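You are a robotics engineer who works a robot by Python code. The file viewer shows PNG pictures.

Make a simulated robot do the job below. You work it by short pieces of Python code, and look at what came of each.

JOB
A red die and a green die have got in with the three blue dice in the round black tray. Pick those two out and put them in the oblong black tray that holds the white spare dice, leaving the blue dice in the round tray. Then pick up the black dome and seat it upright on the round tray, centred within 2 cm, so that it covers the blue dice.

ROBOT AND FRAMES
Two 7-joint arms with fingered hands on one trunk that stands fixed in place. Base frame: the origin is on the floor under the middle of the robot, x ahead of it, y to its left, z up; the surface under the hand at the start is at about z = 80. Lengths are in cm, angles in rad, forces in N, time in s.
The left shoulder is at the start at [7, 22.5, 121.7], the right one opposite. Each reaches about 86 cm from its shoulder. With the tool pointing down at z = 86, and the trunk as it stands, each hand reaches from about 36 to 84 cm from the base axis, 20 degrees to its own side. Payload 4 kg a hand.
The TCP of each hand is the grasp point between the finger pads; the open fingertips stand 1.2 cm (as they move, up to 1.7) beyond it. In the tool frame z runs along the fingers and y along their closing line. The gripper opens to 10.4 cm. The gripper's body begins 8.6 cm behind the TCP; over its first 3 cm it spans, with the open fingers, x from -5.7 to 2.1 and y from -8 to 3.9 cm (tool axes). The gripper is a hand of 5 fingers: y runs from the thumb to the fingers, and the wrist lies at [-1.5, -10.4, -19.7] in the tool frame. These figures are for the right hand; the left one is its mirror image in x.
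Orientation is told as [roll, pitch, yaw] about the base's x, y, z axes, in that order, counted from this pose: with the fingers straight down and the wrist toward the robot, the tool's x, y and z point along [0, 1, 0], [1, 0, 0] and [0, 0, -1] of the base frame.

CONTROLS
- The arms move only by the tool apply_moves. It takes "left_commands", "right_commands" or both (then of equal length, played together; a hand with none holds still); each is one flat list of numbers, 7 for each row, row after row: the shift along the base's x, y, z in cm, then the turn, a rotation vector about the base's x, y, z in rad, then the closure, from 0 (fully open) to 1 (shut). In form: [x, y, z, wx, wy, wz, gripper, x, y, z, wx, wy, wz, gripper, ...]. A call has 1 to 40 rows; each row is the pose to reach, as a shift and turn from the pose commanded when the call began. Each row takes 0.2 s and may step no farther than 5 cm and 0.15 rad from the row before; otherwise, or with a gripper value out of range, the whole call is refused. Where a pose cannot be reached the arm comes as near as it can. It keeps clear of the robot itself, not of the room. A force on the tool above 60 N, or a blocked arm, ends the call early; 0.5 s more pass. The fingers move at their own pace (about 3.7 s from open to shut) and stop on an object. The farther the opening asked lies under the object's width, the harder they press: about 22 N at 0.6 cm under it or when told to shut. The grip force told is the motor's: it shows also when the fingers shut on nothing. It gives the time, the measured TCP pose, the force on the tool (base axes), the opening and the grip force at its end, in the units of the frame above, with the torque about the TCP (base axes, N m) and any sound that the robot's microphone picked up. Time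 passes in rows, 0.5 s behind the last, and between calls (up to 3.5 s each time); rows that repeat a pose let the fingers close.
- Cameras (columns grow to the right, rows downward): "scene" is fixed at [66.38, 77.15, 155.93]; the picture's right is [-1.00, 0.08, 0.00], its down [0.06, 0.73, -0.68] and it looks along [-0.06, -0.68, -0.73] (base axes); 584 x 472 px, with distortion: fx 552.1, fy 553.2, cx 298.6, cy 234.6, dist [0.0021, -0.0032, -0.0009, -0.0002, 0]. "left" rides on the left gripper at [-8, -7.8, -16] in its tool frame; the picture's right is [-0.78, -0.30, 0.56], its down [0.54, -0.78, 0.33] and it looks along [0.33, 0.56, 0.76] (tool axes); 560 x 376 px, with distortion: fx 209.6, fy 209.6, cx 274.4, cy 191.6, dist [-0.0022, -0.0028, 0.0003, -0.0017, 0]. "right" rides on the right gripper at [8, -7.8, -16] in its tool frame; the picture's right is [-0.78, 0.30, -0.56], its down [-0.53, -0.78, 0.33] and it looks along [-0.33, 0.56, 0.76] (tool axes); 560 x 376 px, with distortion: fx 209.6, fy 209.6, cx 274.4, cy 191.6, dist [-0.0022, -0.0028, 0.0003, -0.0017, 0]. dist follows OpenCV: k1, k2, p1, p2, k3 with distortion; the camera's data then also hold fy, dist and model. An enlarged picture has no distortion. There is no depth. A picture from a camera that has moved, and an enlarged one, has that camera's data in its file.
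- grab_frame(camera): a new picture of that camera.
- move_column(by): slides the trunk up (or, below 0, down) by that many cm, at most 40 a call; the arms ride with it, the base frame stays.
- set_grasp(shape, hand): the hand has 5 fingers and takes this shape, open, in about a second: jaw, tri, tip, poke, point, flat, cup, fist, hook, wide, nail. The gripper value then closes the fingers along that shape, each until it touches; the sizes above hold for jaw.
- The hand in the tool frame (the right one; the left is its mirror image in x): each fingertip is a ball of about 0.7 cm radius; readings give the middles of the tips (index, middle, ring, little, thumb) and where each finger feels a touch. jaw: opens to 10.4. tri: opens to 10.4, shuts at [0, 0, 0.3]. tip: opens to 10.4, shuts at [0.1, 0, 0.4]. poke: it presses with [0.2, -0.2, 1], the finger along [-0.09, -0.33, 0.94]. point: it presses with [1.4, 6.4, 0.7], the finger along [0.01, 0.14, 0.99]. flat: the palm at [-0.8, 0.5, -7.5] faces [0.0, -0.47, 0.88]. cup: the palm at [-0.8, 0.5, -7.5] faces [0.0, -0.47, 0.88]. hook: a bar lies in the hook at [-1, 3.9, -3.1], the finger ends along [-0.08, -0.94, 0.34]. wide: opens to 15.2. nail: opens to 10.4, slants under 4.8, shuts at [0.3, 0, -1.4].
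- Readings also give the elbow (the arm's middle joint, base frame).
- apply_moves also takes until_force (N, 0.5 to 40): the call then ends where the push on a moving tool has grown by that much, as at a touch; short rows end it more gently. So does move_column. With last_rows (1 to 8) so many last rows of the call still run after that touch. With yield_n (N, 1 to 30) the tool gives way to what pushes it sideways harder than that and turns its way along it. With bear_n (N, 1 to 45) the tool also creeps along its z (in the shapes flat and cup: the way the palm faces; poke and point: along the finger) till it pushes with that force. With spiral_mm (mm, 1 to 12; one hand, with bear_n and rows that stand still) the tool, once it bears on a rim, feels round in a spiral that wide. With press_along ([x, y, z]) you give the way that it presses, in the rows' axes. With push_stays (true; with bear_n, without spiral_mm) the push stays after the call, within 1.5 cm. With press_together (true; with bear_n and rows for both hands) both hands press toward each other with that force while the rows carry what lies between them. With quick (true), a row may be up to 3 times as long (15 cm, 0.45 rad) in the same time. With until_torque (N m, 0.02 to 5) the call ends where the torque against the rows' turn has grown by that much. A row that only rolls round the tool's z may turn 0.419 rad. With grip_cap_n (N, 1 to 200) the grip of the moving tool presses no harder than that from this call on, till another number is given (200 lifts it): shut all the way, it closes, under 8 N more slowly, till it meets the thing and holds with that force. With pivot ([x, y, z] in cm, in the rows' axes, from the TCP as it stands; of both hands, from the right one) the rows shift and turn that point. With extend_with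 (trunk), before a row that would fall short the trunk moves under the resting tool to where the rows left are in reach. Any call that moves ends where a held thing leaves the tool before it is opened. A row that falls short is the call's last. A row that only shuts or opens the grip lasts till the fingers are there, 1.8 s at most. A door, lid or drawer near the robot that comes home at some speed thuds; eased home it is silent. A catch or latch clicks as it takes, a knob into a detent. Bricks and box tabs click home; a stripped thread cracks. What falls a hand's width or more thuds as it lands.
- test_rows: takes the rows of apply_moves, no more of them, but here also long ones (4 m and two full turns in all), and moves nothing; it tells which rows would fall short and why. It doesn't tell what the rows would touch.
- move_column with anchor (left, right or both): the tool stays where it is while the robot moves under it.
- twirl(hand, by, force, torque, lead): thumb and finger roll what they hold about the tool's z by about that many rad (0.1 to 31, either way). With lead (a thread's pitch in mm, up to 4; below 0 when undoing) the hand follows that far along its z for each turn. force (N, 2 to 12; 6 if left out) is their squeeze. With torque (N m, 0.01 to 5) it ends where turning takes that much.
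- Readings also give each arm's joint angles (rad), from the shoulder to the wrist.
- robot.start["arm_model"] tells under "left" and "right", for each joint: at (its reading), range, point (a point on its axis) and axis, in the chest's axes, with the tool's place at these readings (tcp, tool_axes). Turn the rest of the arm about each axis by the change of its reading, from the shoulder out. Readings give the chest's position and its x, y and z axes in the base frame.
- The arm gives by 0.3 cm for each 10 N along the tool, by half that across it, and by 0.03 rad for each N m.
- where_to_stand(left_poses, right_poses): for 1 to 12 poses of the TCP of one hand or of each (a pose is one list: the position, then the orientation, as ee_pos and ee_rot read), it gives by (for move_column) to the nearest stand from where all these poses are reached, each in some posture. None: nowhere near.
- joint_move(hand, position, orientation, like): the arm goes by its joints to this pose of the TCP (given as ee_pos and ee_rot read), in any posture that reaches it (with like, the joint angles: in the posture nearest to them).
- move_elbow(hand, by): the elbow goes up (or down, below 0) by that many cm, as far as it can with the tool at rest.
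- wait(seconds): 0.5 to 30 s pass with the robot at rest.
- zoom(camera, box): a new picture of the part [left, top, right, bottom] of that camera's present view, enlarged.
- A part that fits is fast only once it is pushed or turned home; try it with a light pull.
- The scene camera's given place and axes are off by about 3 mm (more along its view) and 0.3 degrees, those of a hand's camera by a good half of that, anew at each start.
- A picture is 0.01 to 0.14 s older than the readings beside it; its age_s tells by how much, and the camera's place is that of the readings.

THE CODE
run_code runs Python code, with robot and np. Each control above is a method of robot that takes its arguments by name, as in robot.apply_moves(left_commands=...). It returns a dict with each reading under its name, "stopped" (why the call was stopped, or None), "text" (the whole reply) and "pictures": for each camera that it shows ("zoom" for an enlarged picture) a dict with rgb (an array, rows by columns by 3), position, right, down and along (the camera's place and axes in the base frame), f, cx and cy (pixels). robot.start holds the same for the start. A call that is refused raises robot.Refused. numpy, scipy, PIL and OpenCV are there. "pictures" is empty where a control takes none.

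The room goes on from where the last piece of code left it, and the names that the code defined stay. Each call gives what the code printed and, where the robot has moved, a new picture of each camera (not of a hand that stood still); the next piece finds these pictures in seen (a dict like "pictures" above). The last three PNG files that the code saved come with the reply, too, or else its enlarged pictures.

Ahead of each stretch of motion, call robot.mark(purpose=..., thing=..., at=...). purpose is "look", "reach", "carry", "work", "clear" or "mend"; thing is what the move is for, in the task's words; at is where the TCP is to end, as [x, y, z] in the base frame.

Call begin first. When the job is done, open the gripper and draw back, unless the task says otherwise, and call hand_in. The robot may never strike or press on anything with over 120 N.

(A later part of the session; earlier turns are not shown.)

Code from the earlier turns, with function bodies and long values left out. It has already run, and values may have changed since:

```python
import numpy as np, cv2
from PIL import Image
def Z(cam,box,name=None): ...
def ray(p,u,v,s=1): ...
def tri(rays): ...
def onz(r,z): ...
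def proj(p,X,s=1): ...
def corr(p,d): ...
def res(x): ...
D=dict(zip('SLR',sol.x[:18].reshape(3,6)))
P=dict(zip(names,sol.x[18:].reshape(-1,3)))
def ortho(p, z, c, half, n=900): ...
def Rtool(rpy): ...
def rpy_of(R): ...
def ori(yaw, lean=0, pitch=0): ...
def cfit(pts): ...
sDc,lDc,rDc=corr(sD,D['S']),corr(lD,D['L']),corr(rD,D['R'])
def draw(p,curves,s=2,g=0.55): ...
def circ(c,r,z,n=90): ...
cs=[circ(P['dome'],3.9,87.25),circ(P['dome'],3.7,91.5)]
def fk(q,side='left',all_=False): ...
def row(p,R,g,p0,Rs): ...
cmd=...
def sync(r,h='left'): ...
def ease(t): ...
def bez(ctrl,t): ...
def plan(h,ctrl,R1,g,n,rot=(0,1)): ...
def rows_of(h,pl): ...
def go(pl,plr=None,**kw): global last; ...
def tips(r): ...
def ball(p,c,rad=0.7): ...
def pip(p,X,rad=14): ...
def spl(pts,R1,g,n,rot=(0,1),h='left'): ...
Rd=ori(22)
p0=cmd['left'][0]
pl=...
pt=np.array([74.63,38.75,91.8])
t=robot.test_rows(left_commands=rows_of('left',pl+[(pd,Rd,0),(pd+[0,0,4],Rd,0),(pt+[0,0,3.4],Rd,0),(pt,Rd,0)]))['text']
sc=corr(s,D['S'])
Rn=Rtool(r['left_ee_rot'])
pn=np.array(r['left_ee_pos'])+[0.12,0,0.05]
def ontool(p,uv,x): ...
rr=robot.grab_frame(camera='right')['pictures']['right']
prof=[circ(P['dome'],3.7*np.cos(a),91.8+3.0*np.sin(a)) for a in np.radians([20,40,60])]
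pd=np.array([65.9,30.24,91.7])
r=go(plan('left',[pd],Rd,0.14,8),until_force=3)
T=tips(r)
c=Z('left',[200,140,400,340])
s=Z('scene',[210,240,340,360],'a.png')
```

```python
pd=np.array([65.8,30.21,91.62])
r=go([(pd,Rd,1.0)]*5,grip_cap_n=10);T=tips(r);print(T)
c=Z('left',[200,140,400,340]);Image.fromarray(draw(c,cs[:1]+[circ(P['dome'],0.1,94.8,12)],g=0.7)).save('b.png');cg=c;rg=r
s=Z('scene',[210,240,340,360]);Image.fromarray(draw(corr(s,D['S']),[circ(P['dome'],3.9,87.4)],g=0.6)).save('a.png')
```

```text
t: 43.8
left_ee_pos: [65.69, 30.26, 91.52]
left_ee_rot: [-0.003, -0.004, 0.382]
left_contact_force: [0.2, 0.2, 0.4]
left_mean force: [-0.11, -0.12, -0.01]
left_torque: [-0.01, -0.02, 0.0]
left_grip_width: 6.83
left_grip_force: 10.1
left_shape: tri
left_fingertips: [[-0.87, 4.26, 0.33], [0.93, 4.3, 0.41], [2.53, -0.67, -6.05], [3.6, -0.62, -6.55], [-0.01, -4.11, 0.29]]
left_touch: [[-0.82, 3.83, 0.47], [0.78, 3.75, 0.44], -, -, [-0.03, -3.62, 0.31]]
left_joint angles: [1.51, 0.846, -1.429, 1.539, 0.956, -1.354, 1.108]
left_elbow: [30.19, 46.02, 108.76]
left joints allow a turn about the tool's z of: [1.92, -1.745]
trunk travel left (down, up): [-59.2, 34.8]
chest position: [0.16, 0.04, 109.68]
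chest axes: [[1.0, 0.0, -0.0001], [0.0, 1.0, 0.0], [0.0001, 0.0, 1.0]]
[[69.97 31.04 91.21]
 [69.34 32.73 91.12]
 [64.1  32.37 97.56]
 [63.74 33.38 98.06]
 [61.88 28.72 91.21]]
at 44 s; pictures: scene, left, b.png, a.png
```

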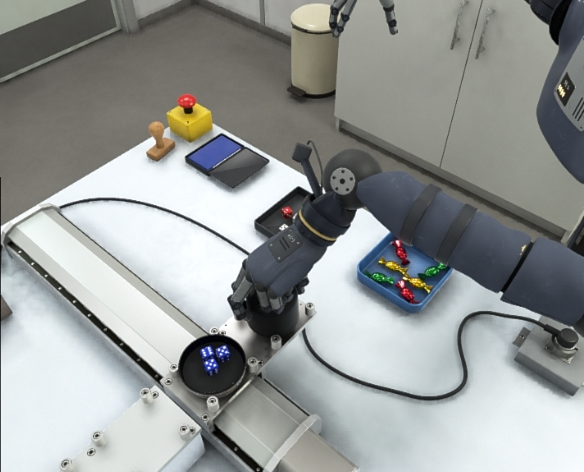

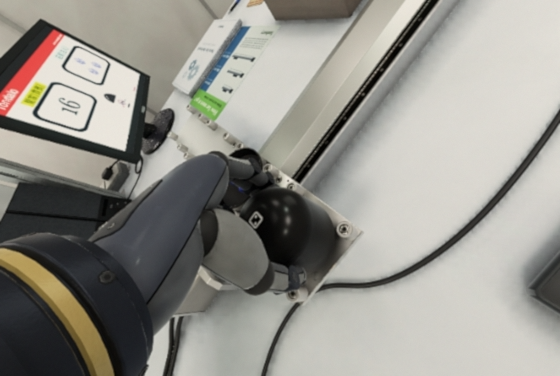

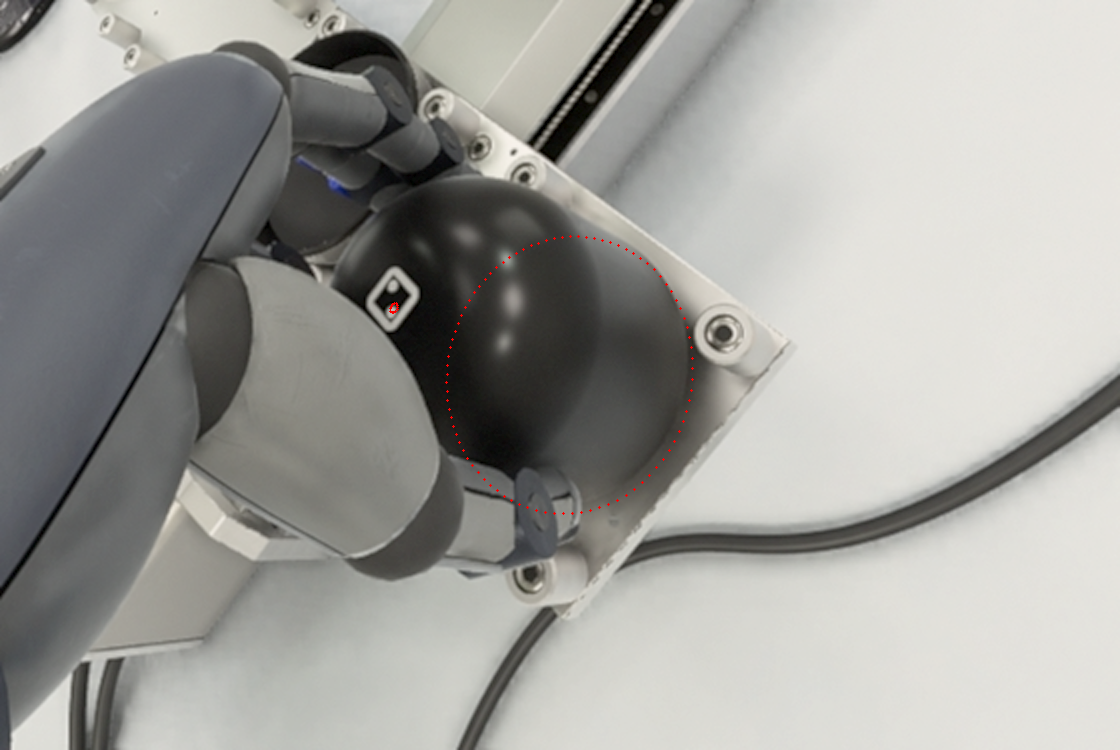

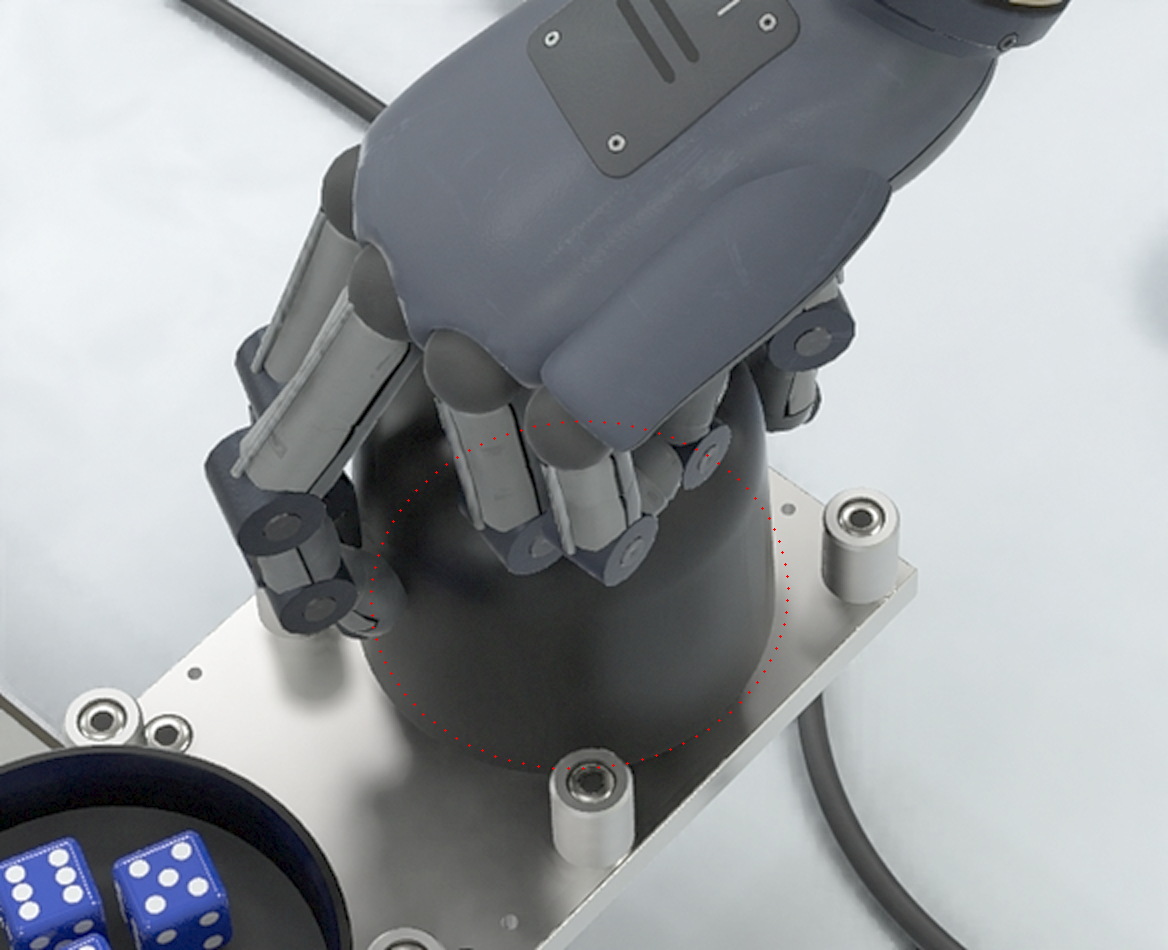

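```python
pt=pd+[8.52,8.42,0.61]
robot.mark(purpose='carry',thing='black dome',at=list(map(float,pt)))
pl=spl([pd+[0,0,2.4],pd+[1.3,1.3,3.8],pd+[4.3,4.2,4.2],pd+[7.6,7.5,3.8],pd+[8.52,8.42,2.8]],Rd,1.0,13)
r=go(pl);T=tips(r)
C2=np.array([74.61,38.75])
c=Z('left',[200,140,400,340]);Image.fromarray(draw(c,[circ(C2,3.9,90.2),circ(C2,0.1,97.6,12)],g=0.6)).save('b.png')
s=Z('scene',[150,300,275,415]);sc=corr(s,D['S']);Image.fromarray(draw(sc,[circ(C2,3.9,90.2)],g=0.5)).save('a.png')
```

```text
t: 47.0
left_ee_pos: [74.33, 38.64, 94.33]
left_ee_rot: [-0.003, -0.002, 0.382]
left_contact_force: [0.1, 0.5, 0.2]
left_torque: [0.01, 0.01, 0.0]
left_grip_width: 6.79
left_grip_force: 9.6
left_shape: tri
left_fingertips: [[-0.84, 4.31, 0.4], [0.93, 4.3, 0.41], [2.53, -0.51, -6.54], [3.71, -0.54, -7.09], [-0.01, -4.11, 0.29]]
left_touch: [[-0.81, 3.83, 0.35], [0.77, 3.88, 0.4], -, -, [-0.02, -3.67, 0.35]]
left_joint angles: [1.559, 0.689, -1.377, 0.953, 1.061, -1.197, 0.684]
left_elbow: [33.86, 41.94, 109.88]
left joints allow a turn about the tool's z of: [0.873, -0.873]
trunk travel left (down, up): [-59.2, 34.8]
chest position: [-0.03, -0.02, 109.7]
chest axes: [[1.0, 0.0, -0.0002], [0.0, 1.0, 0.0], [0.0002, 0.0, 1.0]]
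at 47 s; pictures: scene, left, b.png, a.png
```

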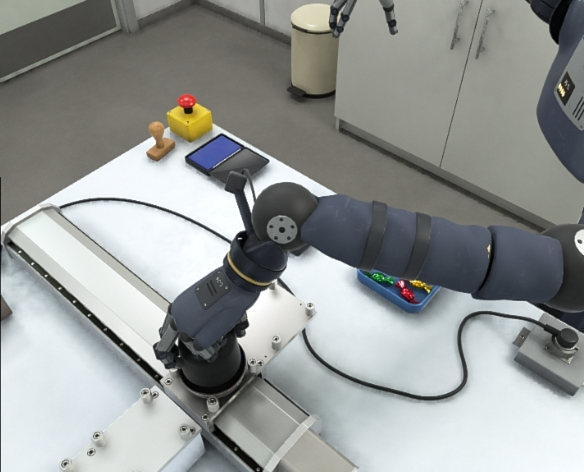

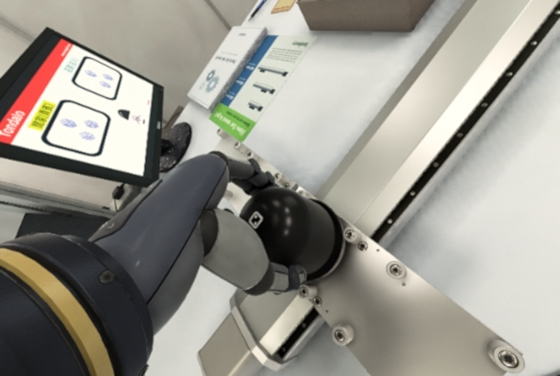

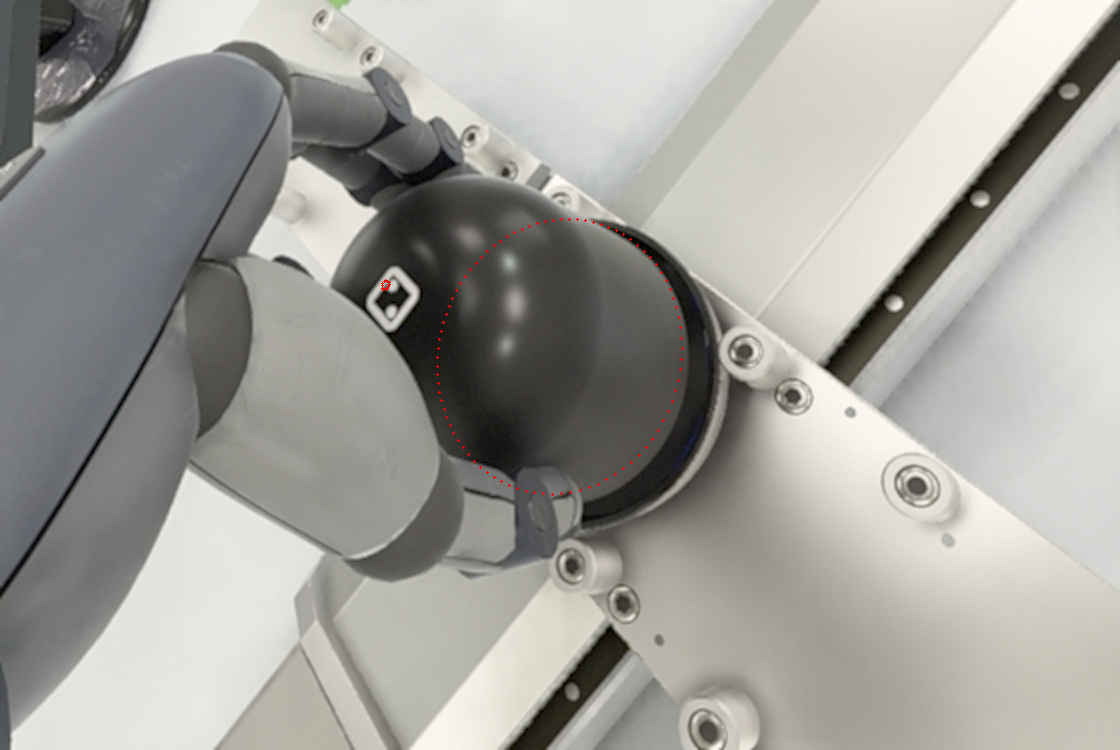

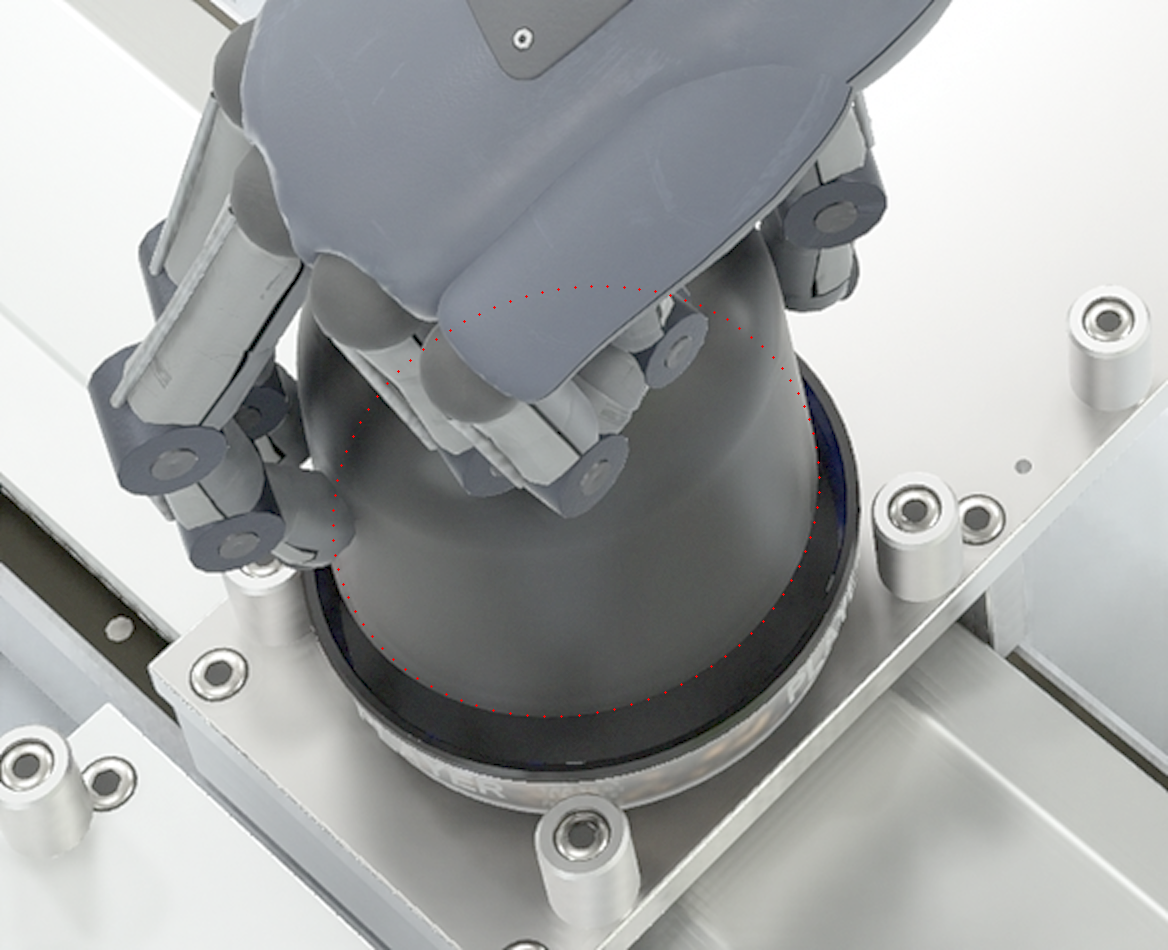

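```python
r=go(plan('left',[pt+[0,0,-0.15]],Rd,1.0,7),until_force=3)
c=Z('left',[200,140,400,340]);Image.fromarray(draw(c,[],g=0.6)).save('b.png')
s=Z('scene',[150,300,275,415]);sc=corr(s,D['S']);Image.fromarray(draw(sc,[circ(C2,3.9,88.03)],g=0.5)).save('a.png')
```

```text
t: 48.6
left_ee_pos: [74.2, 38.57, 92.17]
left_ee_rot: [-0.003, -0.004, 0.382]
left_contact_force: [-0.4, 0.2, 1.0]
left_torque: [0.0, 0.1, -0.01]
left_grip_width: 6.72
left_grip_force: 10.0
left_shape: tri
left_fingertips: [[-0.84, 4.31, 0.4], [0.93, 4.25, 0.43], [2.52, -0.44, -6.4], [3.71, -0.54, -7.09], [-0.06, -4.11, 0.28]]
left_touch: [[-0.71, 3.82, 0.48], [0.8, 3.79, 0.37], -, -, [-0.11, -3.57, 0.26]]
left_joint angles: [1.518, 0.693, -1.377, 0.958, 1.044, -1.162, 0.702]
left_elbow: [33.36, 42.11, 108.83]
left joints allow a turn about the tool's z of: [0.873, -0.873]
trunk travel left (down, up): [-59.2, 34.8]
chest position: [-0.05, -0.02, 109.7]
chest axes: [[1.0, 0.0, 0.0], [0.0, 1.0, -0.0001], [0.0, 0.0001, 1.0]]
at 49 s; pictures: scene, left, b.png, a.png
```

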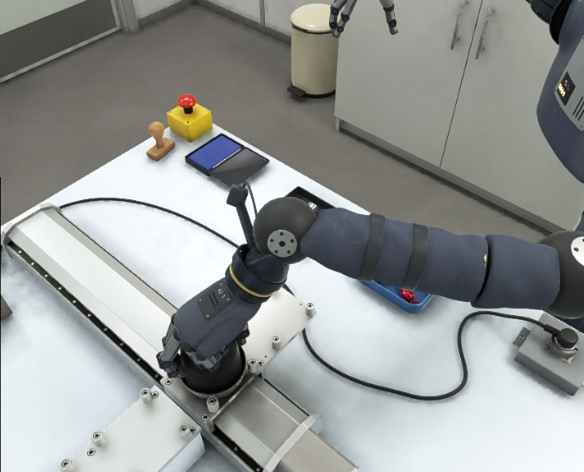

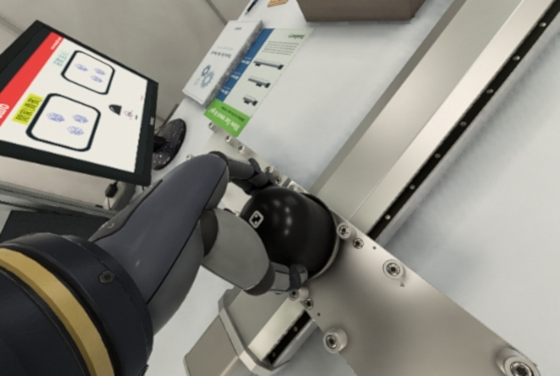

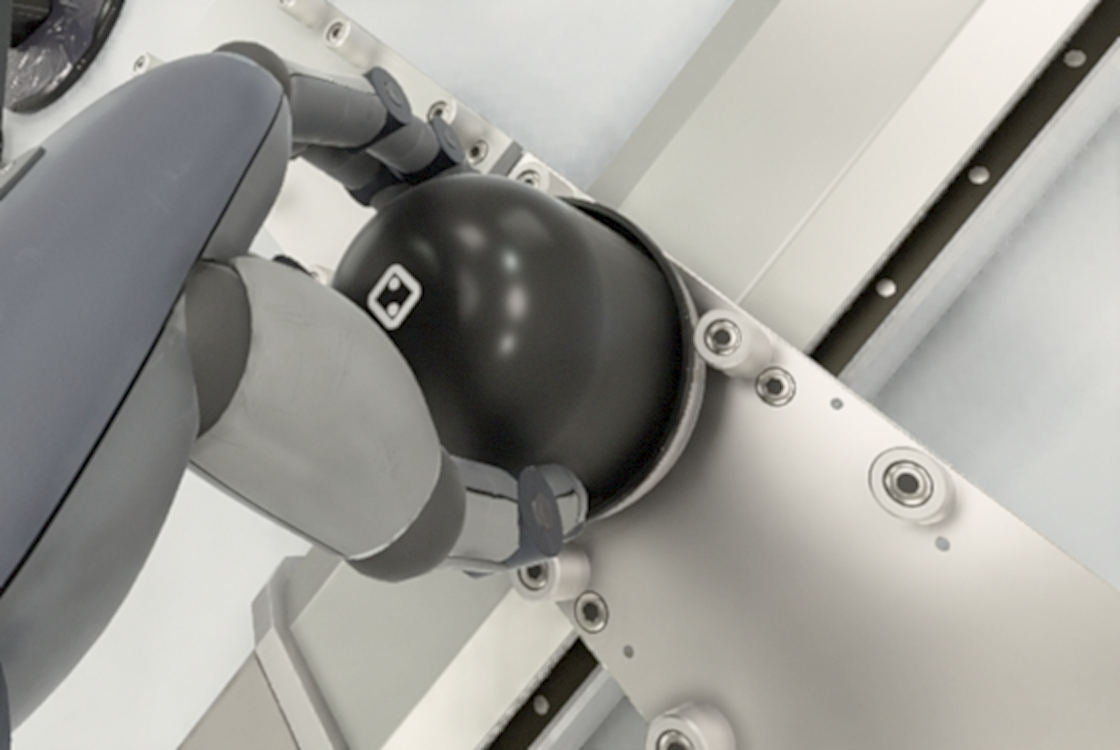

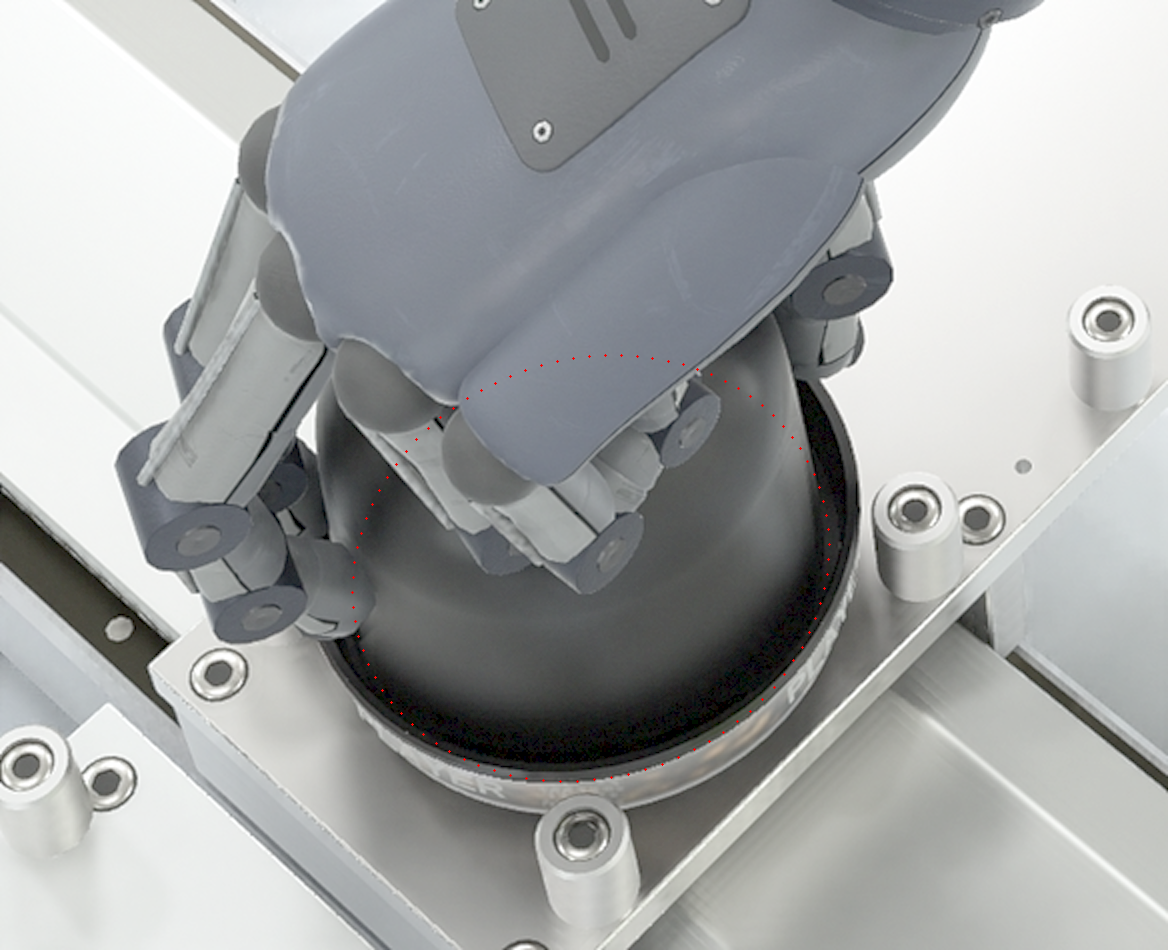

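```python
robot.mark(purpose='clear',thing='black dome',at=[56,39,105])
p0=cmd['left'][0]
r=go([(p0,Rd,0.1)])
if r['left_grip_width']>8.5:
    r=go(spl([p0+[0,0,5.5],p0+[-3,0,10],p0+[-10,0.2,12.3],[56,39,105]],ori(10),0.1,13,rot=(0.4,1)))
c=Z('left',[270,120,390,230]);Image.fromarray(draw(c,[circ(C2,0.1,95.4,12)],g=0.7)).save('b.png')
s=Z('scene',[150,300,275,415]);sc=corr(s,D['S']);Image.fromarray(draw(sc,[circ(C2,0.1,95.4,12)],g=0.7)).save('a.png')
_=Z('scene',[240,170,360,270],'c.png')
```

```text
t: 50.1
left_ee_pos: [74.33, 38.73, 92.11]
left_ee_rot: [-0.003, -0.004, 0.382]
left_contact_force: [-1.1, 0.3, 0.7]
left_mean force: [-0.01, 0.17, 0.42]
left_torque: [-0.02, -0.01, 0.01]
left_grip_width: 9.34
left_grip_force: 0.1
left_shape: tri
left_fingertips: [[-0.9, 5.4, 0.39], [0.94, 5.45, 0.42], [2.55, -0.83, -5.68], [3.57, -0.82, -6.16], [0.01, -5.52, 0.27]]
left_joint angles: [1.518, 0.693, -1.377, 0.958, 1.044, -1.161, 0.7]
left_elbow: [33.85, 42.08, 108.68]
left joints allow a turn about the tool's z of: [0.873, -0.873]
trunk travel left (down, up): [-59.2, 34.8]
chest position: [-0.03, -0.02, 109.7]
chest axes: [[1.0, 0.0, -0.0002], [0.0, 1.0, 0.0], [0.0002, 0.0, 1.0]]
t: 53.2
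left_ee_pos: [55.9, 39.03, 104.85]
left_ee_rot: [0.004, -0.003, 0.174]
left_contact_force: [-0.3, 0.6, -0.4]
left_torque: [-0.02, 0.01, -0.04]
left_grip_width: 9.34
left_grip_force: 0.1
left_shape: tri
left_fingertips: [[-0.9, 5.4, 0.39], [0.94, 5.45, 0.42], [2.46, -0.74, -5.58], [3.57, -0.82, -6.16], [0.01, -5.52, 0.27]]
left_joint angles: [1.723, 1.203, -1.292, 1.747, 1.276, -1.478, 0.684]
left_elbow: [20.47, 52.73, 112.52]
left joints allow a turn about the tool's z of: [1.92, -2.269]
trunk travel left (down, up): [-59.2, 34.8]
chest position: [0.13, -0.01, 109.61]
chest axes: [[1.0, 0.0, -0.0002], [0.0, 1.0, 0.0001], [0.0002, -0.0001, 1.0]]
at 53 s; pictures: scene, left, b.png, a.png, c.png
```

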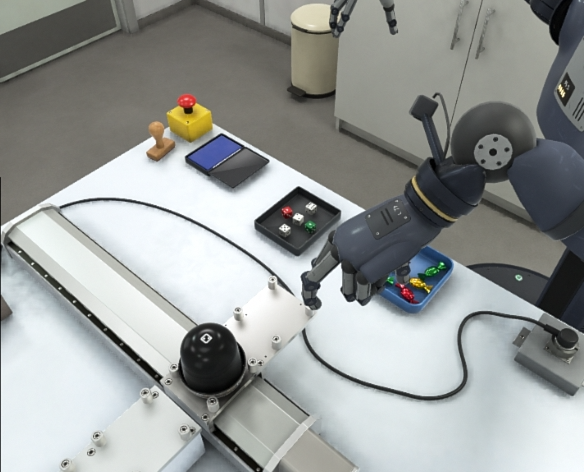

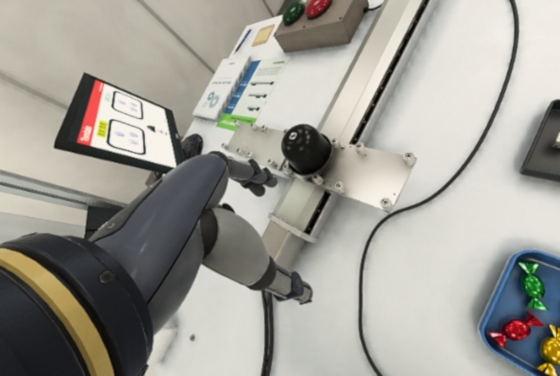

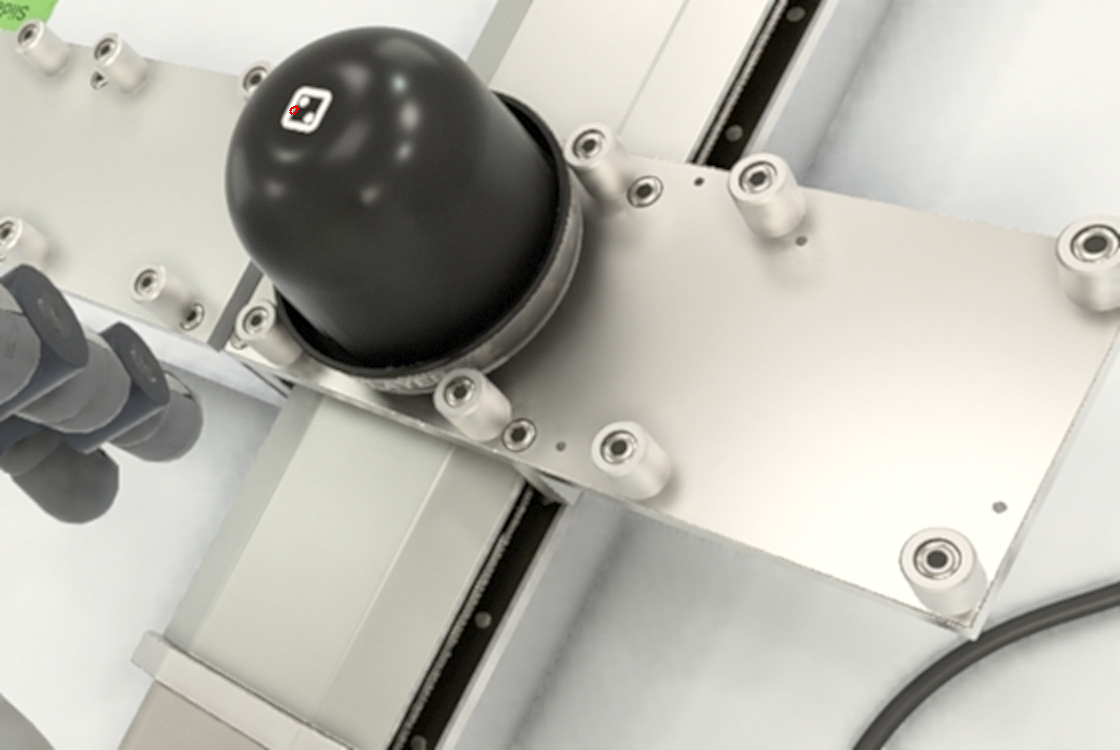

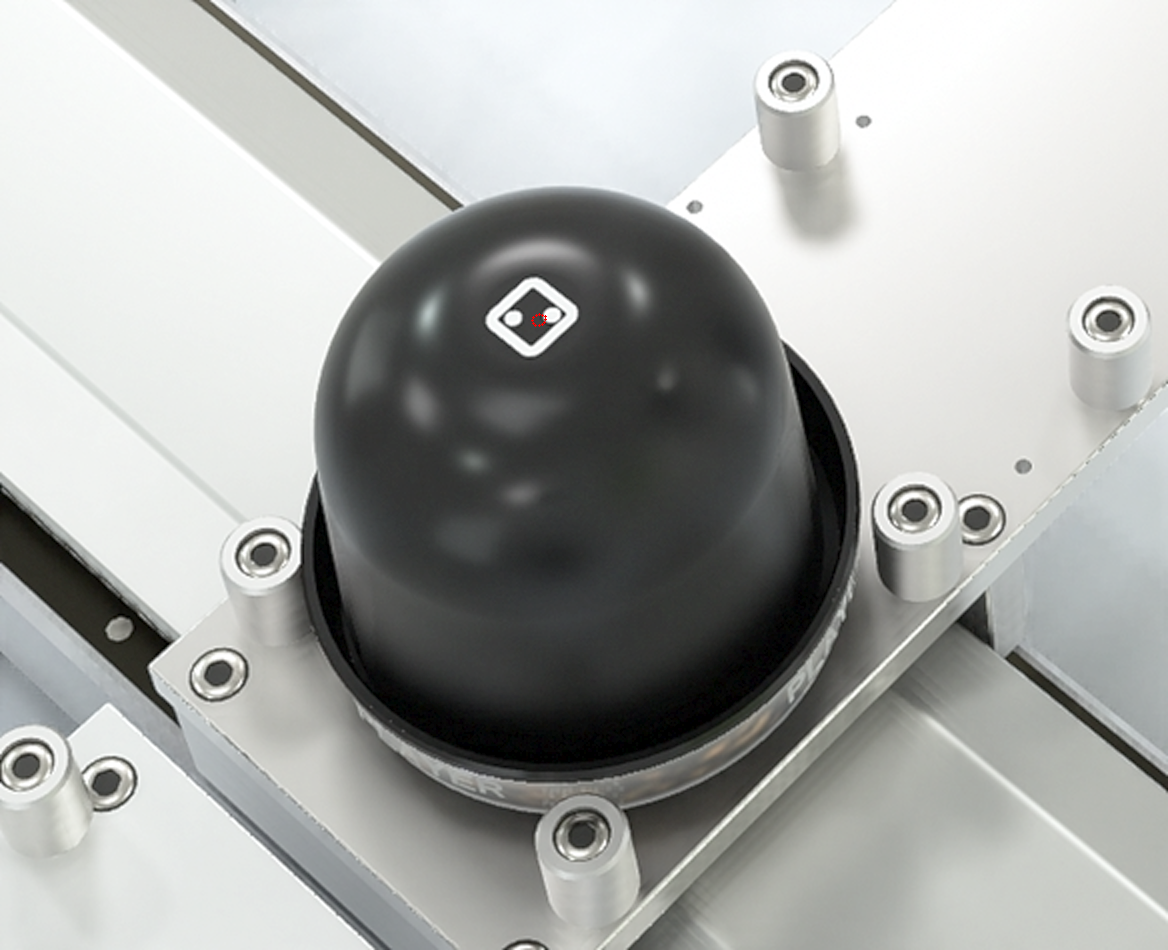

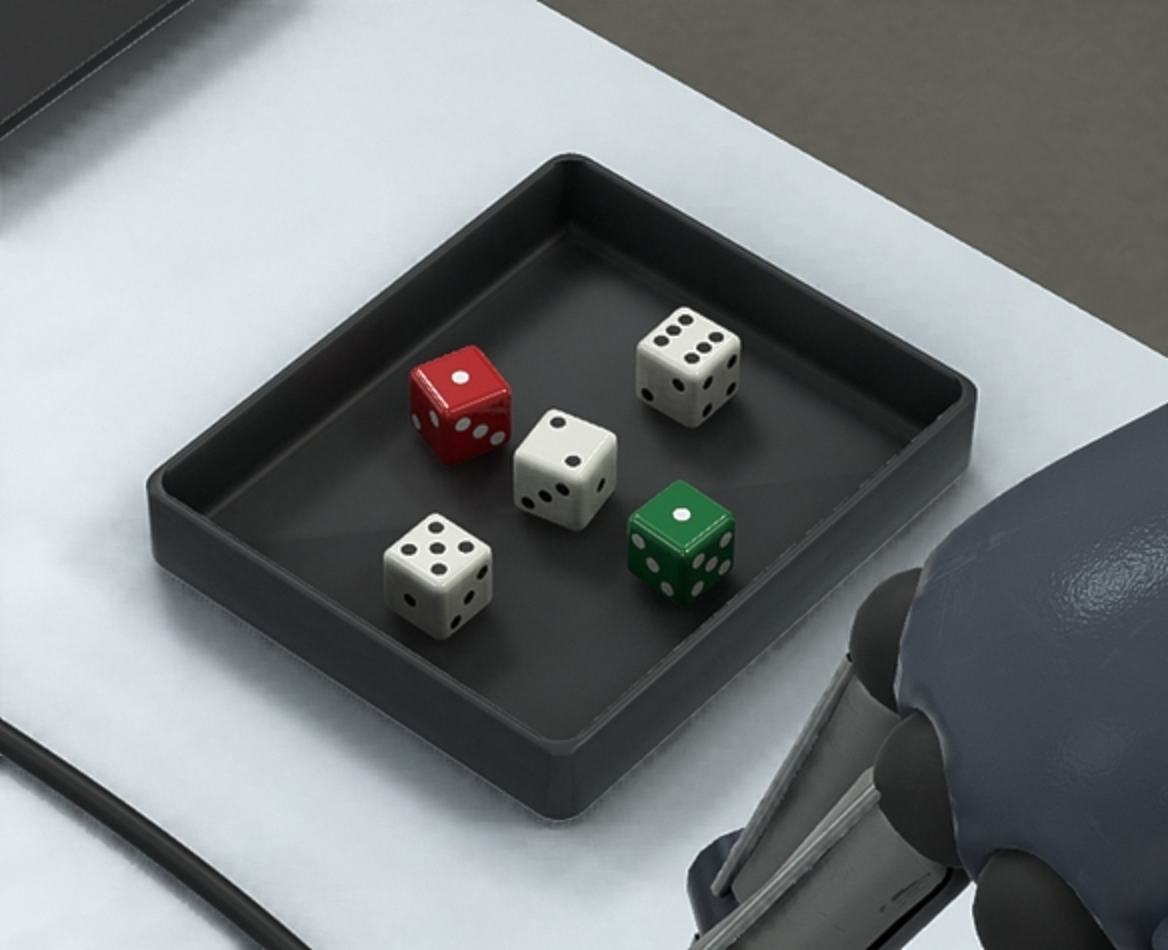

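Request:
hand_in()

```text
Handed in.
```

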